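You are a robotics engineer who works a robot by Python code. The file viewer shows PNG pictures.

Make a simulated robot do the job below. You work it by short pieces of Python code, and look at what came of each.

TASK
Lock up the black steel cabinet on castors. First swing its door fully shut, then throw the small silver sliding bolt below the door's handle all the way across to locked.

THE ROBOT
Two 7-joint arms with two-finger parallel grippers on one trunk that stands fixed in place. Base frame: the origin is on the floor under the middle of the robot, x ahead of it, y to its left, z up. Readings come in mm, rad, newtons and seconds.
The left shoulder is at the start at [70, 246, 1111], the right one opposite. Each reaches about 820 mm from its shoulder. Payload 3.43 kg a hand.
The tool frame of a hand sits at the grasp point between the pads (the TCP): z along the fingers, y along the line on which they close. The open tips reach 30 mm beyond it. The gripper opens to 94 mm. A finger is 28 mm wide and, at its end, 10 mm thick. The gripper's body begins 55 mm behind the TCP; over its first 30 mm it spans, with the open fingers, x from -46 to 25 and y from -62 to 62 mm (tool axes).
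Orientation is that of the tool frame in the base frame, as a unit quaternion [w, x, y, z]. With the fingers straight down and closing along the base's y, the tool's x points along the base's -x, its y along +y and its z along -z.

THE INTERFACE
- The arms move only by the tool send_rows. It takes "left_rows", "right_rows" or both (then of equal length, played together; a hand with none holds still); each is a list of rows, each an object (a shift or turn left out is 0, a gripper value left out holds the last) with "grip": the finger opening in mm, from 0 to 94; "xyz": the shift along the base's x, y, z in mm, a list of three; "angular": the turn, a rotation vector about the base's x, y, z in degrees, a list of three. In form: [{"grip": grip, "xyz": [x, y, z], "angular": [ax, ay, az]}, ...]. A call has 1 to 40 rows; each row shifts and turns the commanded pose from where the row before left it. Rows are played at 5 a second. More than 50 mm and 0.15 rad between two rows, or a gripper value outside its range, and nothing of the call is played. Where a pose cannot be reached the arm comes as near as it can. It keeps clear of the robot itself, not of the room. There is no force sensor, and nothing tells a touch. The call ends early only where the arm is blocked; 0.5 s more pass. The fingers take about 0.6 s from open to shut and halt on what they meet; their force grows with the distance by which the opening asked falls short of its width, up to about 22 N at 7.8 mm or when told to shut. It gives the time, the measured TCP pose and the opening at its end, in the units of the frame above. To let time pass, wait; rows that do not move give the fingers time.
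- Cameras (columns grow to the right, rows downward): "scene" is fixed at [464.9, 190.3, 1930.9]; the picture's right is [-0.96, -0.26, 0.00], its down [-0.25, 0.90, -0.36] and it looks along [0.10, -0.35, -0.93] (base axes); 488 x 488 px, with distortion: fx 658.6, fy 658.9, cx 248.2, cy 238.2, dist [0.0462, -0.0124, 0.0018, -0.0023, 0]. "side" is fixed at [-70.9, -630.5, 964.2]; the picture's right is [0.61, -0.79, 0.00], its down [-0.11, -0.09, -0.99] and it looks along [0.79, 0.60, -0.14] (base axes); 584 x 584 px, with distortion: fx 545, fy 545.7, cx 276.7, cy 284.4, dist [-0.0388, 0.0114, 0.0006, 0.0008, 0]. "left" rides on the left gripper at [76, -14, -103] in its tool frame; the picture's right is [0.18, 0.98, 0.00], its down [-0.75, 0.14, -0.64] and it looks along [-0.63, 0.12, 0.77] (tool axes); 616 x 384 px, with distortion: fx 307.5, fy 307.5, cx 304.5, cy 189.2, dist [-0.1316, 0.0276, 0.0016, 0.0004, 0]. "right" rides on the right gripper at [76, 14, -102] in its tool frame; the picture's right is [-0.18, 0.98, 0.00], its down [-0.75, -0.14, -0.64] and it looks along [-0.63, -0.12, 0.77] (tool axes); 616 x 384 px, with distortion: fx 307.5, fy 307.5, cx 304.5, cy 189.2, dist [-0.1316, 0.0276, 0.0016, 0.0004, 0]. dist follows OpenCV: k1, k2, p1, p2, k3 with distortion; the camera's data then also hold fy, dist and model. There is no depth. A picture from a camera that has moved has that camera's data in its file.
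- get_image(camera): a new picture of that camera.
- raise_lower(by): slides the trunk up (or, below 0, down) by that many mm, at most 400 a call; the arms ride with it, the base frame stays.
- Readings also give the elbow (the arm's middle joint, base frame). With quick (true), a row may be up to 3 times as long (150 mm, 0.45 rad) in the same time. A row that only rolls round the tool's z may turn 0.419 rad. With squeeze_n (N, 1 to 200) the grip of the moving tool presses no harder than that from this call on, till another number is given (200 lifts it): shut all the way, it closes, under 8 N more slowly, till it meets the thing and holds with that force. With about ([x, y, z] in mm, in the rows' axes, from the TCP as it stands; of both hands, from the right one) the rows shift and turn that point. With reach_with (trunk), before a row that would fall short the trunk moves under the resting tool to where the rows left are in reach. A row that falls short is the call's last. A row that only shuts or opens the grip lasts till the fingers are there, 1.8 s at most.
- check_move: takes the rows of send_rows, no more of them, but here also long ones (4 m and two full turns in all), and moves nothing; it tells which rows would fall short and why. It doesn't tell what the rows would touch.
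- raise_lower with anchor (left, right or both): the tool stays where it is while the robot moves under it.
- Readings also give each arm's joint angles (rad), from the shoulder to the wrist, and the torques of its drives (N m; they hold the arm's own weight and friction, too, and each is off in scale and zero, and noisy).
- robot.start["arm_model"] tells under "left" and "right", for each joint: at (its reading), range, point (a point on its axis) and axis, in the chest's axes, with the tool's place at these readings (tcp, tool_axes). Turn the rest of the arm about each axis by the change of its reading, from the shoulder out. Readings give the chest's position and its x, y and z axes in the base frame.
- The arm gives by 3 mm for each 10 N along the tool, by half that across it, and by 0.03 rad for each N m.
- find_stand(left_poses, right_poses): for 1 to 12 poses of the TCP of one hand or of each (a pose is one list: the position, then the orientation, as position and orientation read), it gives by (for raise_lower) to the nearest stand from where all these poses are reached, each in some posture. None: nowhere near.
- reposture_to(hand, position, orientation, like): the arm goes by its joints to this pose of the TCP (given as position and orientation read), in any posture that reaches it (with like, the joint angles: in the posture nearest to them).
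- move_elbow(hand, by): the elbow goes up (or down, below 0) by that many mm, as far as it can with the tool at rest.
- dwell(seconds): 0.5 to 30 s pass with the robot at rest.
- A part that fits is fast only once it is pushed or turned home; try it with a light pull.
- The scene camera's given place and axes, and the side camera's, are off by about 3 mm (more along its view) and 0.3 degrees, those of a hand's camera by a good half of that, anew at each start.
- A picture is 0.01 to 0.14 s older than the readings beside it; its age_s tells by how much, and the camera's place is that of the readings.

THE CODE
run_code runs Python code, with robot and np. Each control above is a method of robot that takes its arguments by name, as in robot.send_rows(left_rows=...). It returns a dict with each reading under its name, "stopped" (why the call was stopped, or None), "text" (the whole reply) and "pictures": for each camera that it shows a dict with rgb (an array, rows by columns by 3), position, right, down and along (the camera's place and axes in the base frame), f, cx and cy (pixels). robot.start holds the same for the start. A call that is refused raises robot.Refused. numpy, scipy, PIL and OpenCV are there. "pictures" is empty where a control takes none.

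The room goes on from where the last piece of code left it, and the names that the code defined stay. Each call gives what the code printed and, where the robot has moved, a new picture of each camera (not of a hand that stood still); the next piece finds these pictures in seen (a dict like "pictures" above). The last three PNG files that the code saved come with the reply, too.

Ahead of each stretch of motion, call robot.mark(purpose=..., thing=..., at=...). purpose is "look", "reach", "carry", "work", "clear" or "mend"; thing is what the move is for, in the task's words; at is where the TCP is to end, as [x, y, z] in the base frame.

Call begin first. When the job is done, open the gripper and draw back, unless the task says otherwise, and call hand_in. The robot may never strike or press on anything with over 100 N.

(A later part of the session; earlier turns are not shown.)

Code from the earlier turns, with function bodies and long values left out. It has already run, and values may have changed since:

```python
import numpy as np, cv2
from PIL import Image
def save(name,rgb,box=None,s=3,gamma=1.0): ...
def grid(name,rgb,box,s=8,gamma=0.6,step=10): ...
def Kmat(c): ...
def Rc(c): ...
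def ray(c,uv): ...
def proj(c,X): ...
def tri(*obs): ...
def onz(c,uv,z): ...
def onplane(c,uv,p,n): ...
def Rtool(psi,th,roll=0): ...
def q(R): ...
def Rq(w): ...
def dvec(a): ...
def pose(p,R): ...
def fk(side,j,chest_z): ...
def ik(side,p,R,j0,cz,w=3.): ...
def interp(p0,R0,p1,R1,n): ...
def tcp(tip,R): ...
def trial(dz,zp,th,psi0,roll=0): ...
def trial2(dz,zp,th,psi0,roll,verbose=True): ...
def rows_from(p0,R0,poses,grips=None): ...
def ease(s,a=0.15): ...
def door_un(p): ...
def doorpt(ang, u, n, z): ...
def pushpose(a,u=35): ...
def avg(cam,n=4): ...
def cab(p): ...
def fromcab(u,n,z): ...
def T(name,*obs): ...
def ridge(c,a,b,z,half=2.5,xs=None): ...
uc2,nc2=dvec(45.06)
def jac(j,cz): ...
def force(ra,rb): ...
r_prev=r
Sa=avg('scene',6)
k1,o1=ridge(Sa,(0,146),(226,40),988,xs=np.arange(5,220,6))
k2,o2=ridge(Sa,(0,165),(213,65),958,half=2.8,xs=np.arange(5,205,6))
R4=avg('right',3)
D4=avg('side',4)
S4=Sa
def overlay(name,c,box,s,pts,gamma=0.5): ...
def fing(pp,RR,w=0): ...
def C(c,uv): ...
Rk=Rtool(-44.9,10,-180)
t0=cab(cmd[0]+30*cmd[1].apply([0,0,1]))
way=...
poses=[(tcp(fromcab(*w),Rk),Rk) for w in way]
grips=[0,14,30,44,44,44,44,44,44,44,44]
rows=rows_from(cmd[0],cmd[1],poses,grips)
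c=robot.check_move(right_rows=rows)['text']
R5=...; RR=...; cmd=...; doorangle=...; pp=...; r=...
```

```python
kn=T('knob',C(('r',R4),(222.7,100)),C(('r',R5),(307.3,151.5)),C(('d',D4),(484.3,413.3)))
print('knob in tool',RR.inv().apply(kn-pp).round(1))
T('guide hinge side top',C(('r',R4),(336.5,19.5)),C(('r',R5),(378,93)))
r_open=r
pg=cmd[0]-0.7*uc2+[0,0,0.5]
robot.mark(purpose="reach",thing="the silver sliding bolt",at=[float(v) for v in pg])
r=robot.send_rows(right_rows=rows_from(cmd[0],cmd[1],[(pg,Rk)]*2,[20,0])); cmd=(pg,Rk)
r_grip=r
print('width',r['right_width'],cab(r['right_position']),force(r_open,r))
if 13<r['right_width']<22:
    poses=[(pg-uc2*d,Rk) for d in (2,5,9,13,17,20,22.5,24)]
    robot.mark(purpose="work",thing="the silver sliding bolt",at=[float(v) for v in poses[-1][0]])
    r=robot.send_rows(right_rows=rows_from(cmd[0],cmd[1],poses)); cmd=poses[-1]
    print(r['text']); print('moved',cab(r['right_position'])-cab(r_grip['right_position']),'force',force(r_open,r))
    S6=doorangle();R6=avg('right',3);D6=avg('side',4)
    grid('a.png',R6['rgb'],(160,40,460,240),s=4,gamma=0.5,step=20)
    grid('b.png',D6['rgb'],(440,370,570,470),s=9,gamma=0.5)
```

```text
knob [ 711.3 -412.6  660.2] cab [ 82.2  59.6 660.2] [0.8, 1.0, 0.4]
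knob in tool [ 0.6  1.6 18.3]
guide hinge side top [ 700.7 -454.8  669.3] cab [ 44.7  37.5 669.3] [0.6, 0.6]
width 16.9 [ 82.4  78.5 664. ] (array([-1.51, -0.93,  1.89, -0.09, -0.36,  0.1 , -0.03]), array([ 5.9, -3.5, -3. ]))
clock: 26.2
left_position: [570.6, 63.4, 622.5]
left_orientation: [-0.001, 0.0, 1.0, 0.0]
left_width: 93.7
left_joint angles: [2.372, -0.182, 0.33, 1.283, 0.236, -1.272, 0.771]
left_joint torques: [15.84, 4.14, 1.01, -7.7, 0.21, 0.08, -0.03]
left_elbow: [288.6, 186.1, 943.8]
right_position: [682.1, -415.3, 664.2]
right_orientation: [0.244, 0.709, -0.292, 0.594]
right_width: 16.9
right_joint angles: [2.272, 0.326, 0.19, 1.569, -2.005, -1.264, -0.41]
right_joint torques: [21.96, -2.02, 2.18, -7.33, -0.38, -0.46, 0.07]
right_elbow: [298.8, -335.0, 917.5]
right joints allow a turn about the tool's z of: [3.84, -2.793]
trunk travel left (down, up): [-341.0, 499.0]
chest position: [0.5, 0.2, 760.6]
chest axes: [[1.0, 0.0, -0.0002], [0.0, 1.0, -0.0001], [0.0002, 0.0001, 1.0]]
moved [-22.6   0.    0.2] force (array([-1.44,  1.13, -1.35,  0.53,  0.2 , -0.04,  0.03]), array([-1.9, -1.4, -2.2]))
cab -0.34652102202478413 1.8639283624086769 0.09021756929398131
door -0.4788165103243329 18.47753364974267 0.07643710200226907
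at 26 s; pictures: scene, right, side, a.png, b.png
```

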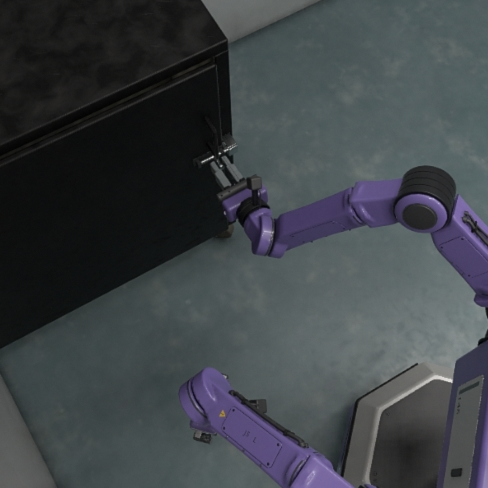

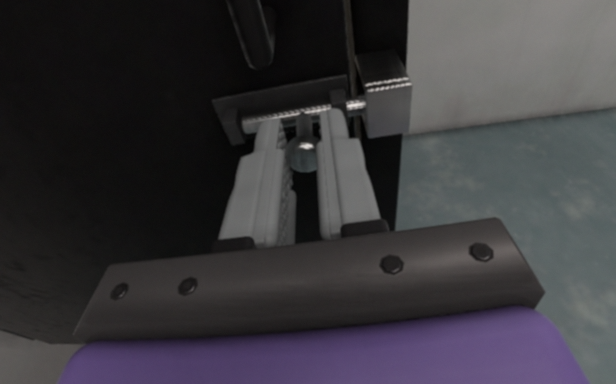

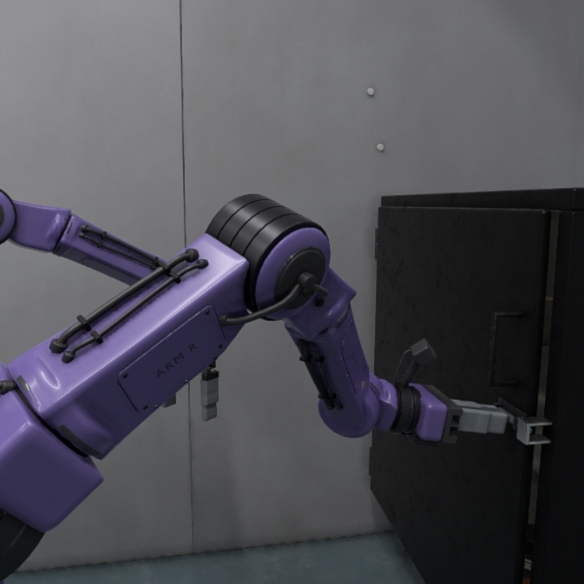

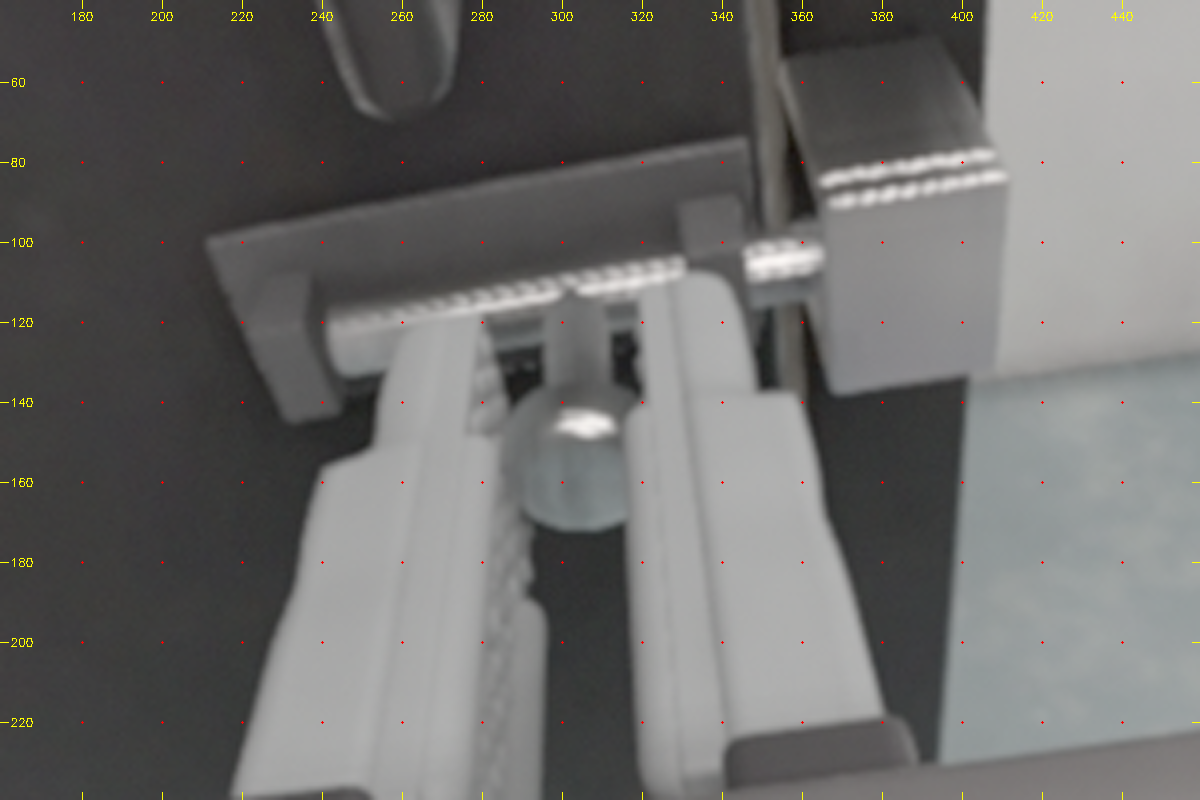

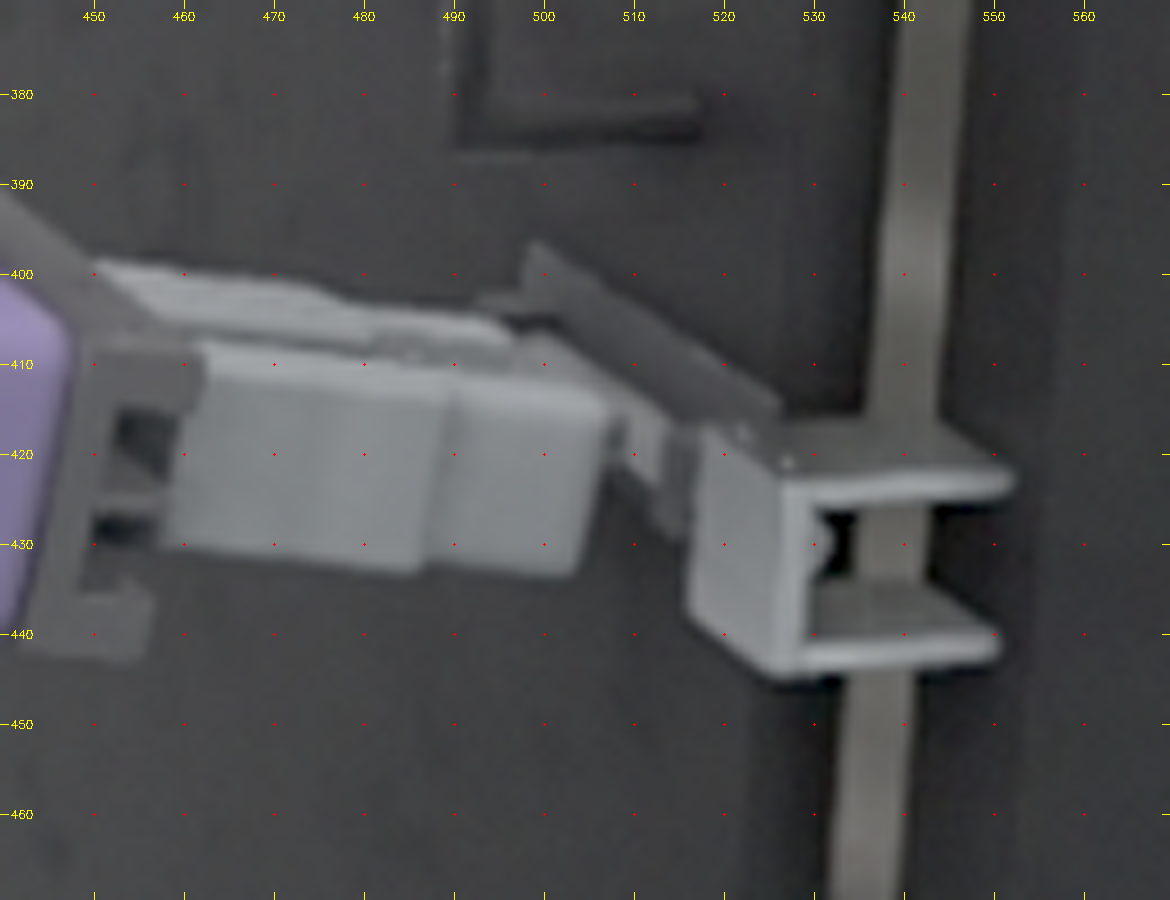

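```python
r_prev=r
poses=[(cmd[0]-uc2*d-nc2*e,Rk) for d,e in ((2.5,0.7),(5,1.3),(7,1.6),(9,1.6))]
robot.mark(purpose="work",thing="the silver sliding bolt",at=[float(v) for v in poses[-1][0]])
r=robot.send_rows(right_rows=rows_from(cmd[0],cmd[1],poses)); cmd=poses[-1]
print(r['text']); print('moved',cab(r['right_position'])-cab(r_prev['right_position']),'force',force(r_prev,r))
S7=doorangle();R7=avg('right',3);D7=avg('side',4)
grid('a.png',R7['rgb'],(160,40,460,240),s=4,gamma=0.5,step=20)
grid('b.png',D7['rgb'],(440,370,570,470),s=9,gamma=0.5)
```

```text
clock: 27.2
left_position: [572.1, 63.1, 623.2]
left_orientation: [-0.001, -0.001, 1.0, -0.001]
left_width: 93.7
left_joint angles: [2.372, -0.182, 0.33, 1.283, 0.236, -1.272, 0.771]
left_joint torques: [15.39, 3.43, 1.21, -8.01, 0.14, 0.03, -0.05]
left_elbow: [288.6, 186.1, 943.8]
right_position: [678.2, -419.4, 665.2]
right_orientation: [0.242, 0.71, -0.291, 0.594]
right_width: 16.9
right_joint angles: [2.288, 0.337, 0.176, 1.59, -2.021, -1.258, -0.4]
right_joint torques: [20.89, 0.15, -0.74, -7.02, 0.37, -0.67, 0.09]
right_elbow: [299.9, -337.8, 920.6]
right joints allow a turn about the tool's z of: [3.84, -2.793]
trunk travel left (down, up): [-341.0, 499.0]
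chest position: [1.0, 0.6, 760.6]
chest axes: [[1.0, 0.0007, -0.0008], [-0.0007, 1.0, -0.0006], [0.0008, 0.0006, 1.0]]
moved [-5.7 -0.1  1. ] force (array([-1.07,  2.17, -2.92,  0.31,  0.75, -0.21,  0.02]), array([-5.6, -1.2, -1.2]))
cab -0.345311630090034 1.861660456948406 0.0949141035979652
door -0.41050754148014423 17.592357156014575 0.10227401741360793
at 27 s; pictures: scene, right, side, a.png, b.png
```

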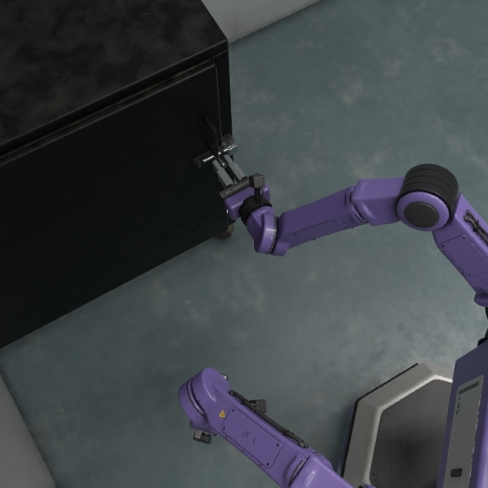

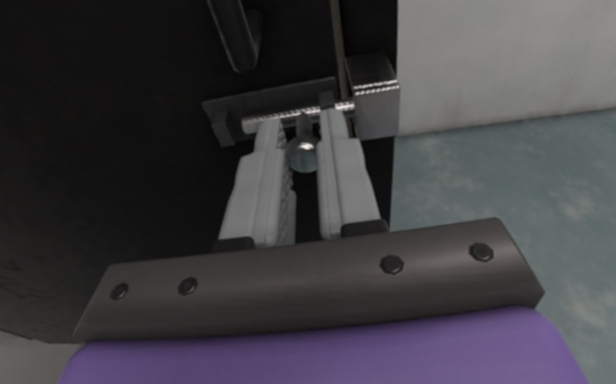

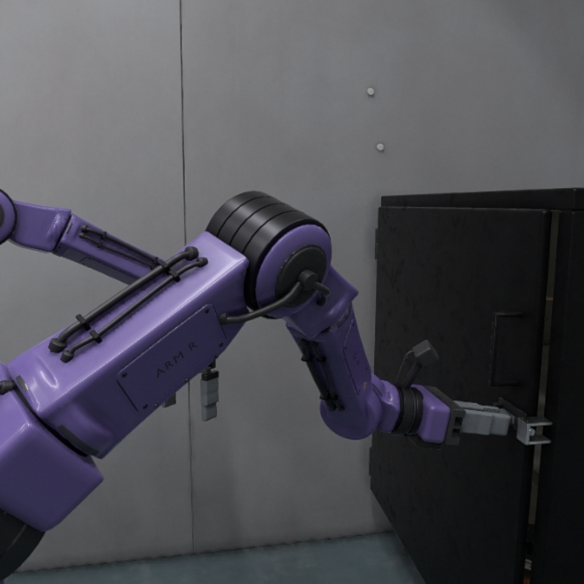

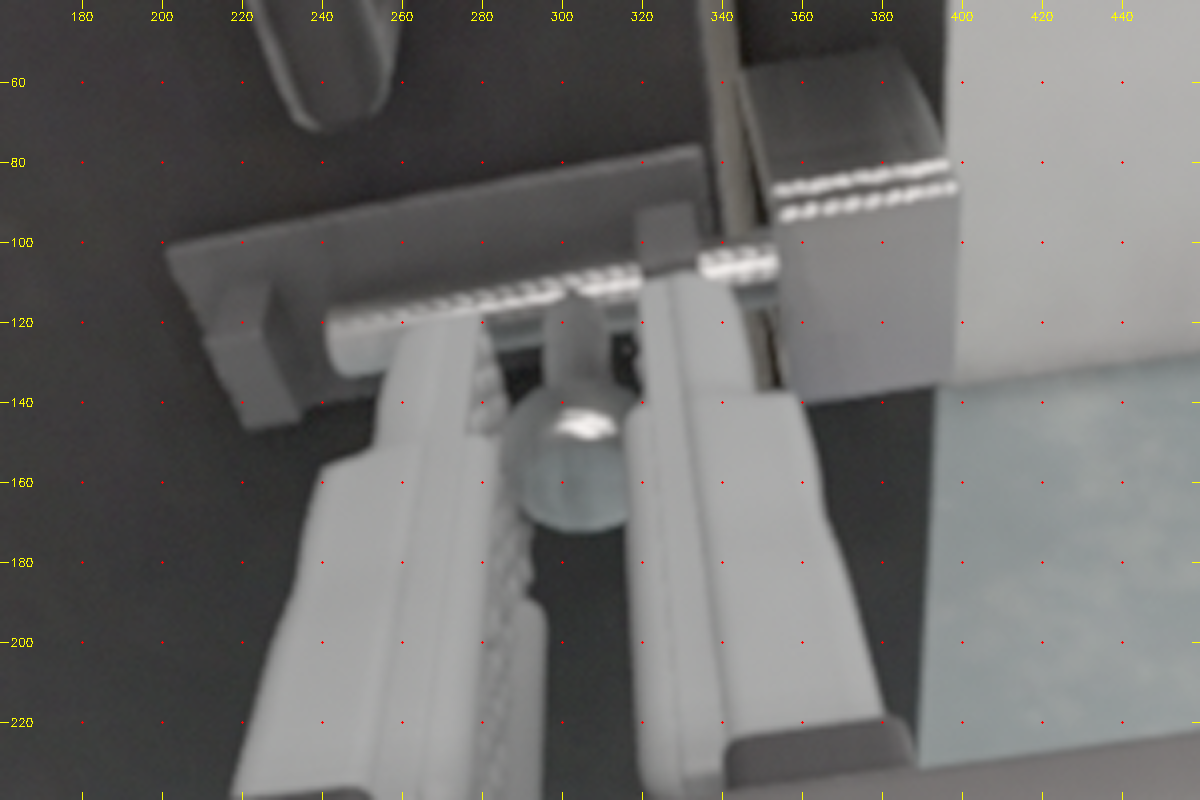

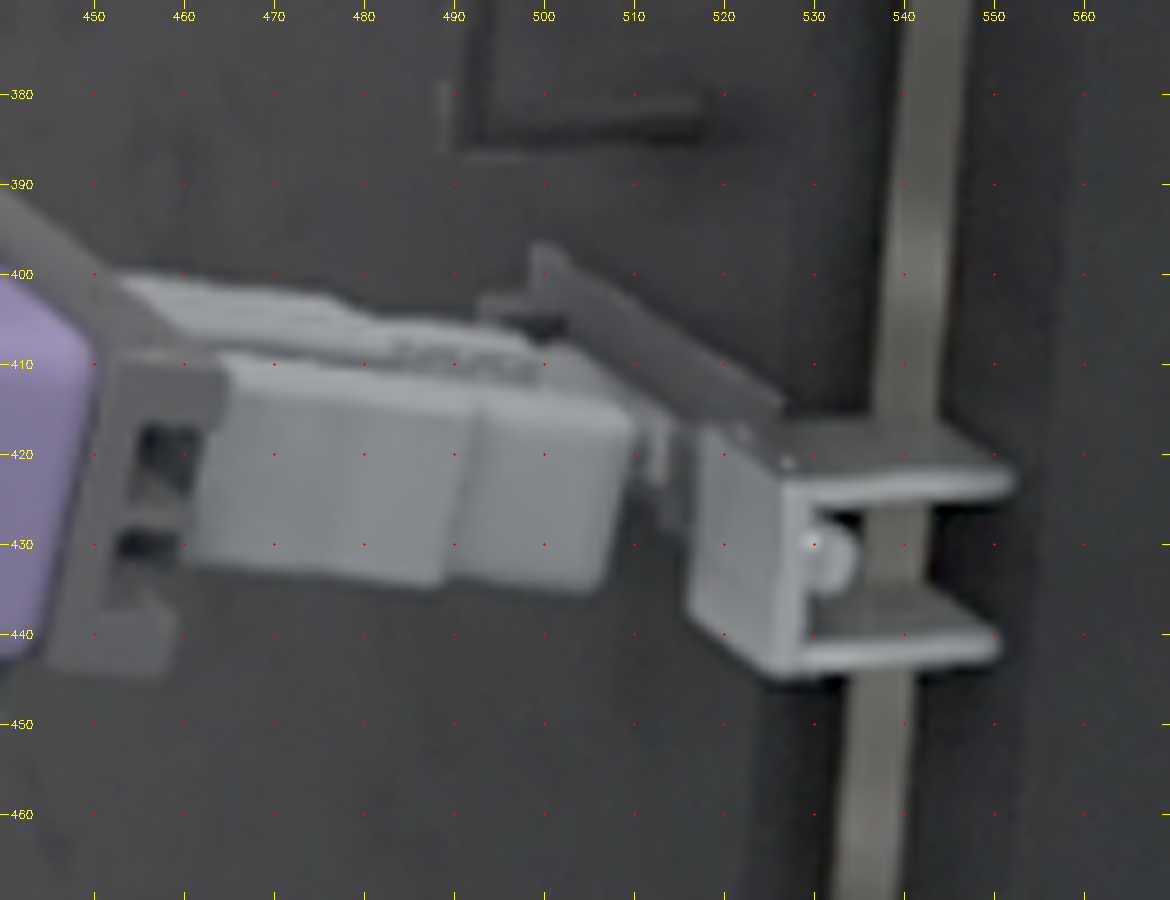

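```python
r_prev2=r
poses=[(cmd[0]-uc2*d-nc2*e,Rk) for d,e in ((2,0.3),(4,0.5))]
robot.mark(purpose="work",thing="the silver sliding bolt",at=[float(v) for v in poses[-1][0]])
r=robot.send_rows(right_rows=rows_from(cmd[0],cmd[1],poses)); cmd=poses[-1]
print(r['text']); print('moved',cab(r['right_position'])-cab(r_prev2['right_position']),'force',force(r_prev,r))
S8=doorangle();R8=avg('right',3);D8=avg('side',4)
grid('a.png',R8['rgb'],(160,40,460,240),s=4,gamma=0.5,step=20)
grid('b.png',D8['rgb'],(440,370,570,470),s=9,gamma=0.5)
def shift(a,b,box,m=14):
    A=cv2.resize(a['rgb'].mean(2).astype(np.float32),None,fx=4,fy=4,interpolation=cv2.INTER_CUBIC);B=cv2.resize(b['rgb'].mean(2).astype(np.float32),None,fx=4,fy=4,interpolation=cv2.INTER_CUBIC)
    x0,y0,x1,y1=[4*v for v in box];M=4*m
    res=cv2.matchTemplate(B[y0-M:y1+M,x0-M:x1+M],A[y0:y1,x0:x1],cv2.TM_CCOEFF_NORMED);_,mx,_,loc=cv2.minMaxLoc(res)
    return (loc[0]-M)/4,(loc[1]-M)/4,round(mx,3)
print('rear guide',shift(R7,R8,(198,96,236,150)),'rod tail',shift(R7,R8,(238,112,256,136),6),'keeper',shift(R7,R8,(352,76,402,100)))
```

```text
clock: 27.9
left_position: [570.7, 63.3, 621.8]
left_orientation: [-0.001, -0.001, 1.0, -0.001]
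left_width: 93.7
left_joint angles: [2.374, -0.182, 0.332, 1.285, 0.236, -1.271, 0.77]
left_joint torques: [15.8, 4.0, 1.56, -7.71, 0.1, 0.13, -0.11]
left_elbow: [286.2, 185.7, 945.0]
right_position: [678.2, -419.9, 665.3]
right_orientation: [0.239, 0.711, -0.287, 0.596]
right_width: 16.9
right_joint angles: [2.297, 0.344, 0.169, 1.6, -2.04, -1.248, -0.393]
right_joint torques: [21.06, 5.43, -7.38, -6.67, 1.83, -1.42, 0.1]
right_elbow: [293.1, -339.3, 920.9]
right joints allow a turn about the tool's z of: [3.84, -2.793]
trunk travel left (down, up): [-341.0, 499.0]
chest position: [1.4, 0.2, 759.8]
chest axes: [[1.0, 0.0018, -0.002], [-0.0018, 1.0, -0.0014], [0.002, 0.0014, 1.0]]
moved [-0.3 -0.4  0.1] force (array([-0.9 ,  7.45, -9.56,  0.66,  2.21, -0.96,  0.03]), array([-21.8,   0.4,   0.7]))
cab -0.3411243174939177 1.8526979750692252 0.09595324322839208
door -0.40218279730437434 17.435934976418018 0.07668487548527525
rear guide (0.5, -0.25, 0.993) rod tail (0.25, 0.0, 0.995) keeper (0.25, 1.0, 0.98)
at 28 s; pictures: scene, side, a.png, b.png
```

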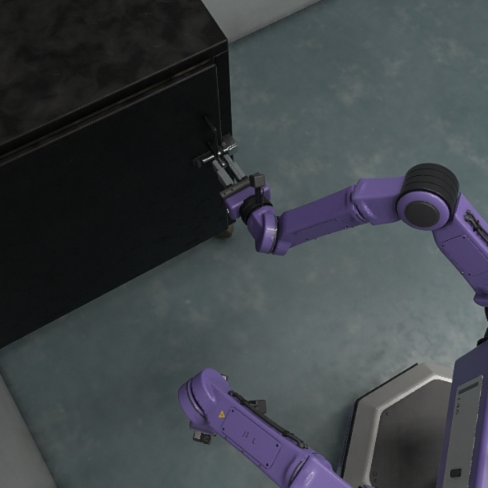

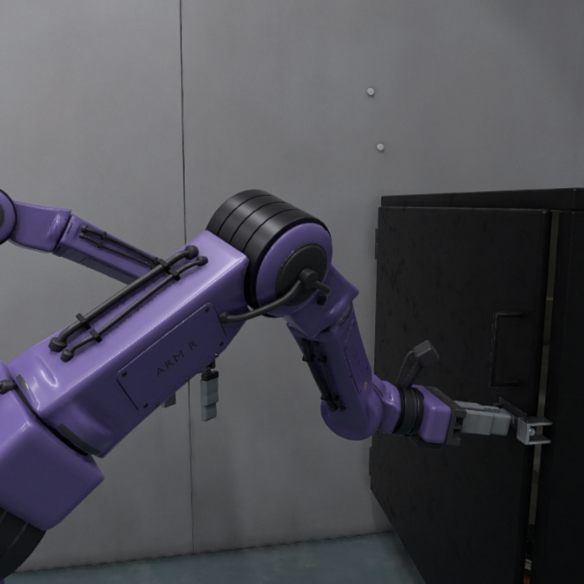

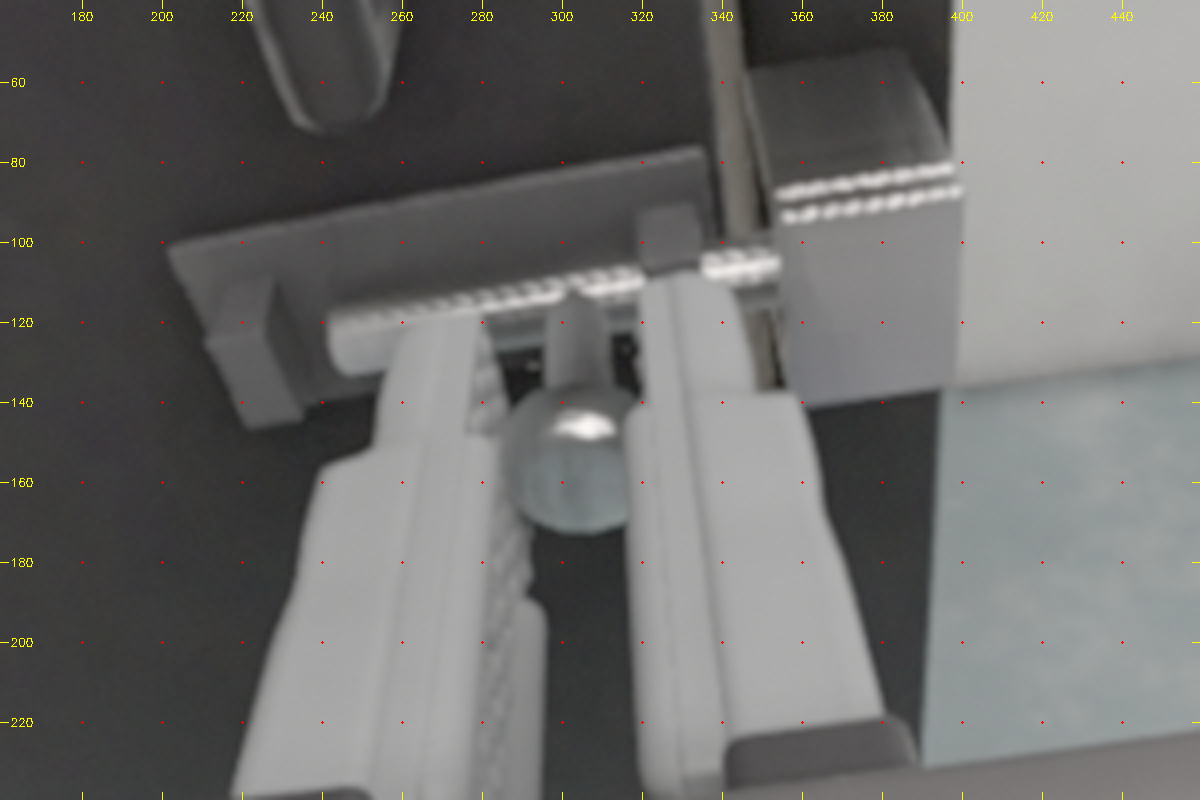

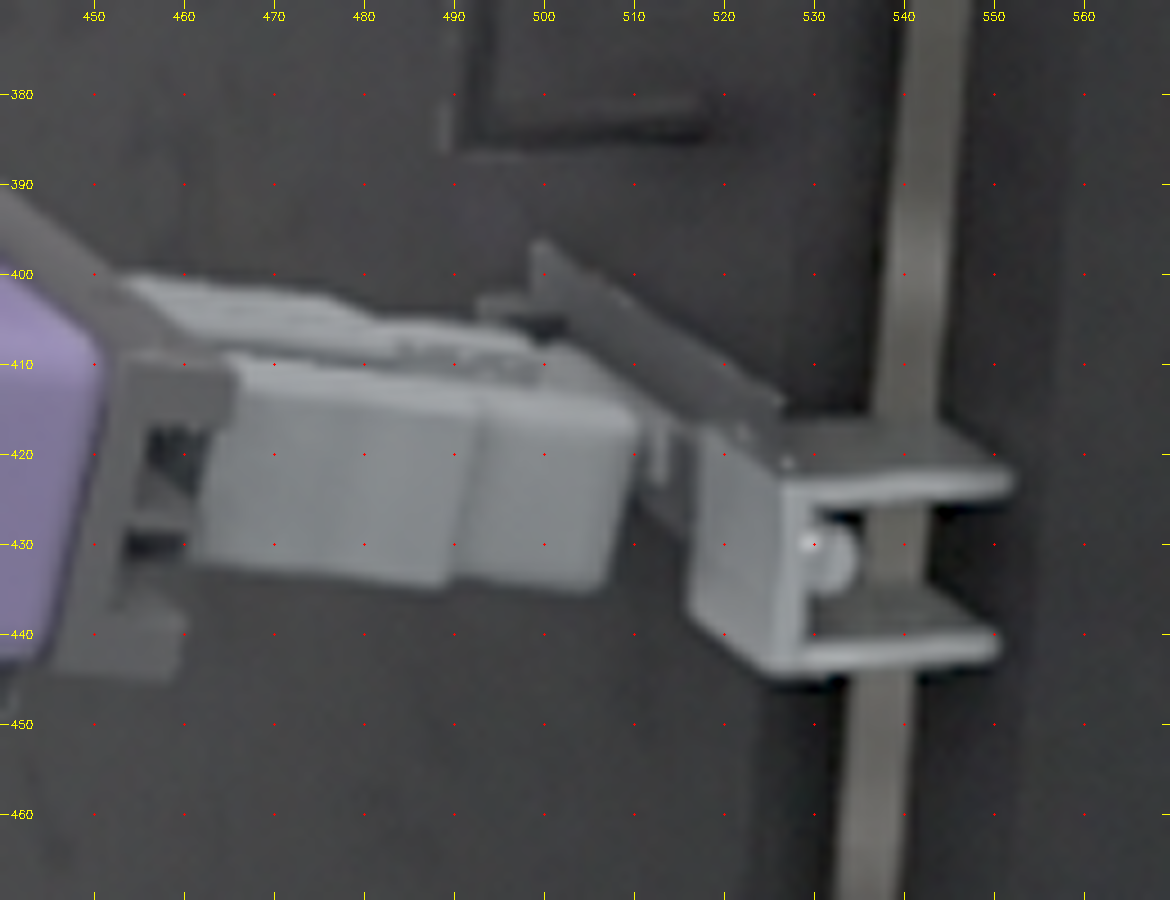

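```python
b=cmd[0]
poses=[(b+uc2*3,Rk),(b+uc2*5.5,Rk),(b+uc2*5.5,Rk)]+[(b+uc2*6+nc2*d,Rk) for d in (5,16,34,56,80,102,118,128,132)]
grips=[None,None,36,36,36,44,60,76,90,94,94,94]
rows=rows_from(cmd[0],cmd[1],poses,grips)
c=robot.check_move(right_rows=rows)['text'];print(c)
if 'every row' in c:
    robot.mark(purpose="clear",thing="the silver sliding bolt",at=[float(v) for v in poses[-1][0]])
    r=robot.send_rows(right_rows=rows); cmd=poses[-1]; print(r['text'])
    S9=doorangle();R9=avg('right',3);D9=avg('side',4)
    grid('a.png',R9['rgb'],(200,0,420,150),s=5,gamma=0.5,step=20)
    grid('b.png',D9['rgb'],(440,370,570,470),s=9,gamma=0.5)
    grid('c.png',S9['rgb'],(180,125,255,205),s=12,gamma=0.5)
    print('rod tip in keeper, shift since held at stop',shift(D8,D9,(529,426,537,438),4))
```

```text
every row is in reach
clock: 31.0
left_position: [570.9, 62.9, 623.4]
left_orientation: [0.0, -0.001, 1.0, 0.0]
left_width: 93.7
left_joint angles: [2.374, -0.182, 0.33, 1.286, 0.236, -1.271, 0.77]
left_joint torques: [15.73, 4.0, 1.49, -7.78, 0.11, 0.13, -0.01]
left_elbow: [286.2, 185.7, 945.0]
right_position: [584.9, -328.8, 664.5]
right_orientation: [0.243, 0.71, -0.293, 0.593]
right_width: 94.2
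right_joint angles: [2.45, 0.225, 0.265, 1.995, -1.778, -1.585, -0.133]
right_joint torques: [18.88, -2.74, 3.83, -6.04, -0.55, -0.54, 0.14]
right_elbow: [270.4, -302.0, 963.1]
right joints allow a turn about the tool's z of: [3.316, -2.793]
trunk travel left (down, up): [-341.0, 499.0]
chest position: [-0.5, -0.3, 761.6]
chest axes: [[1.0, -0.0001, -0.0001], [0.0001, 1.0, 0.0001], [0.0001, -0.0001, 1.0]]
cab -0.33700480989661125 1.8562657820383126 0.08790731319344816
door -0.3932530171620584 17.368404534283993 0.09020715222386216
rod tip in keeper, shift since held at stop (0.0, 0.0, 0.998)
at 31 s; pictures: scene, right, side, a.png, b.png, c.png
```

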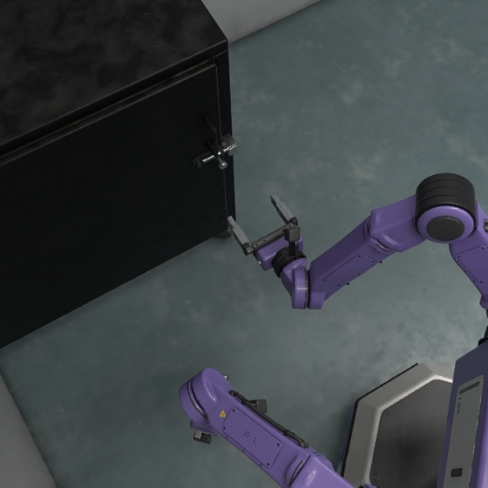

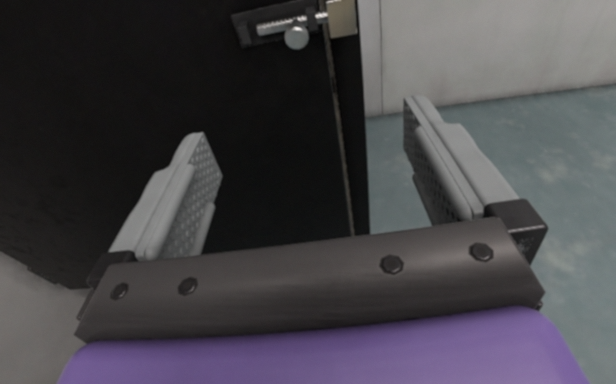

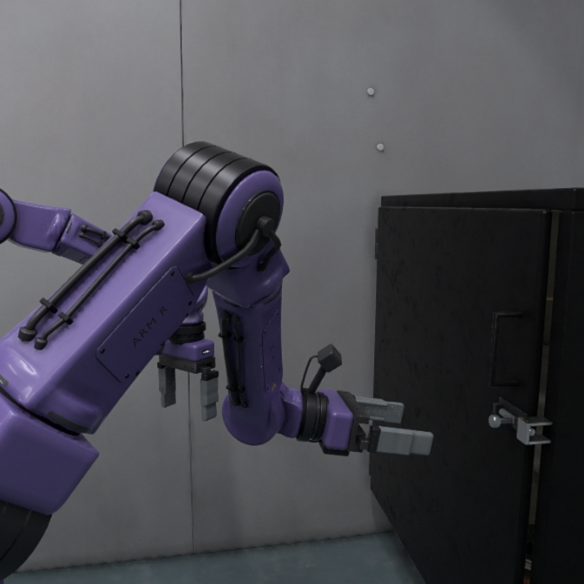

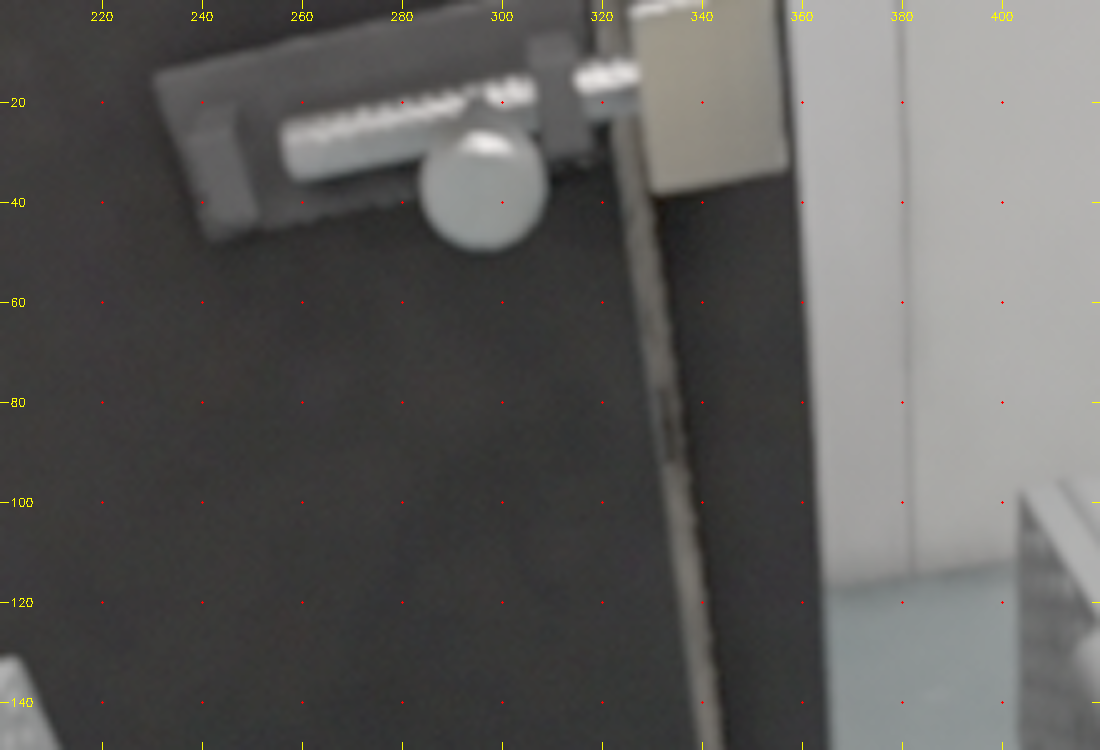

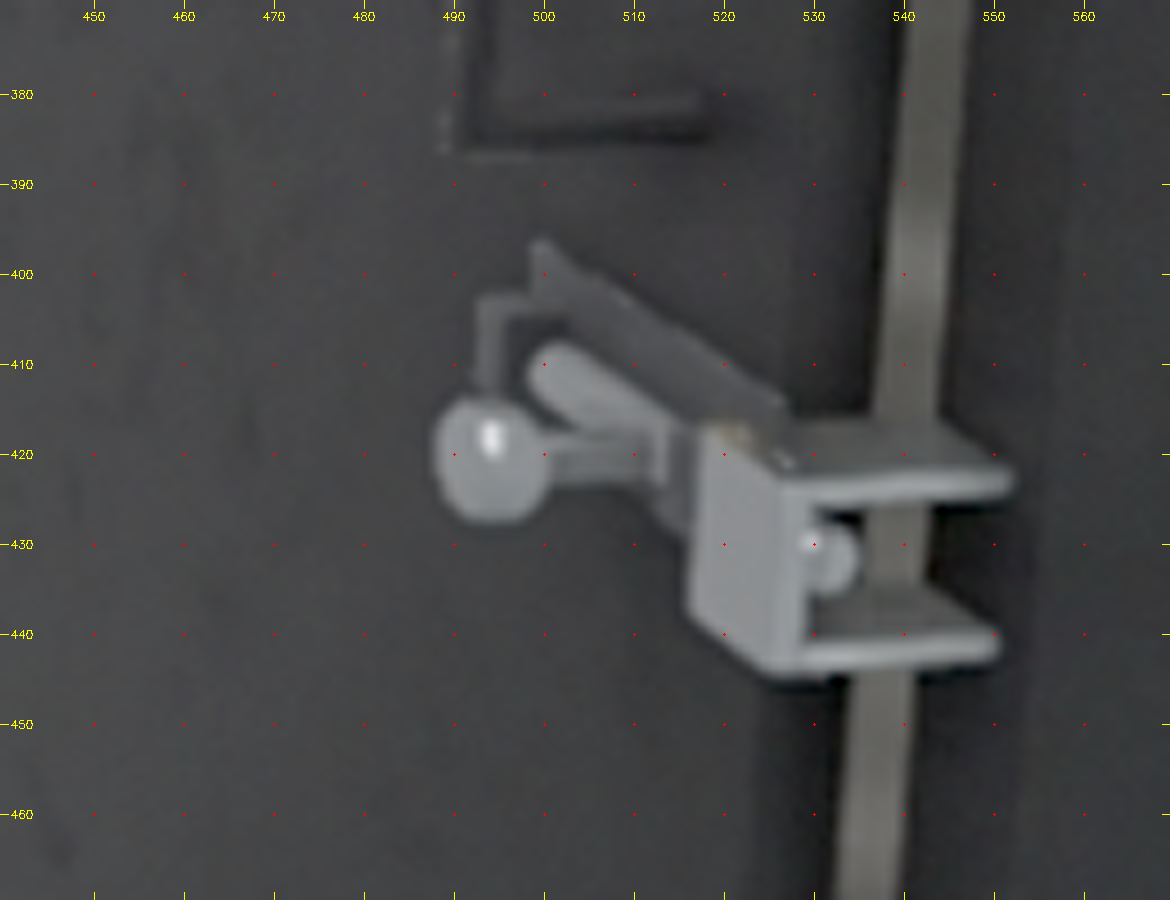

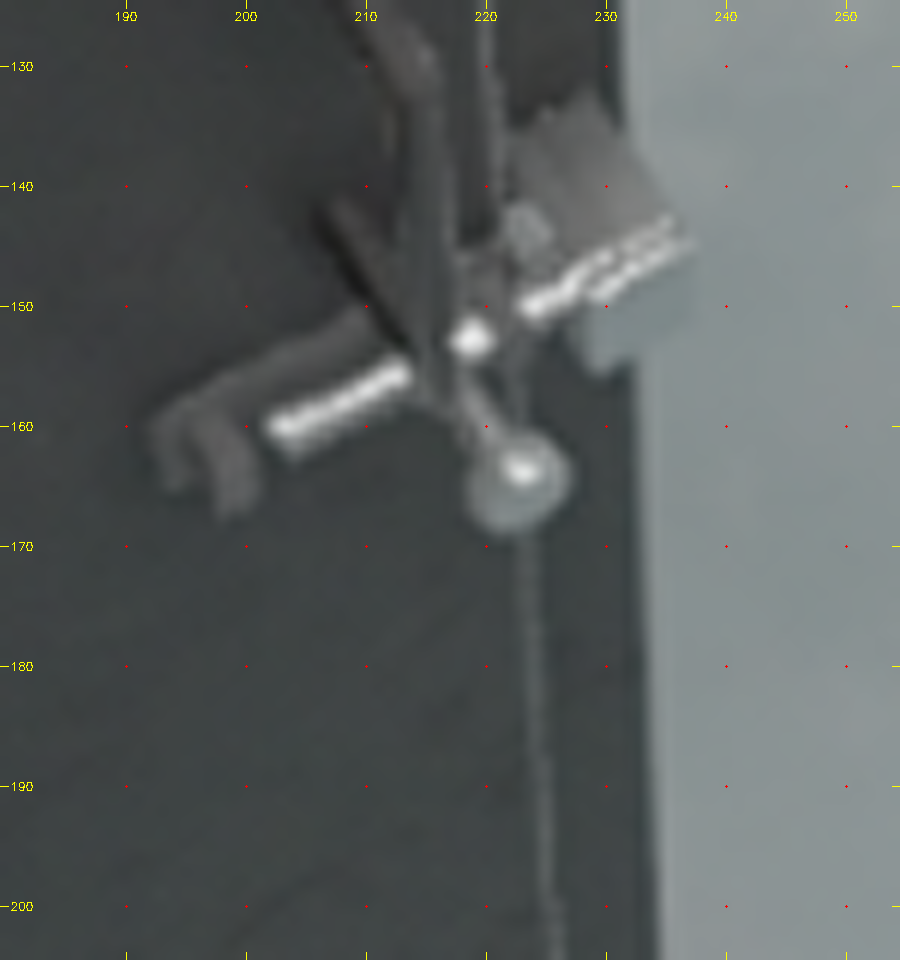

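Request:
hand_in()

```text
Handed in.
```

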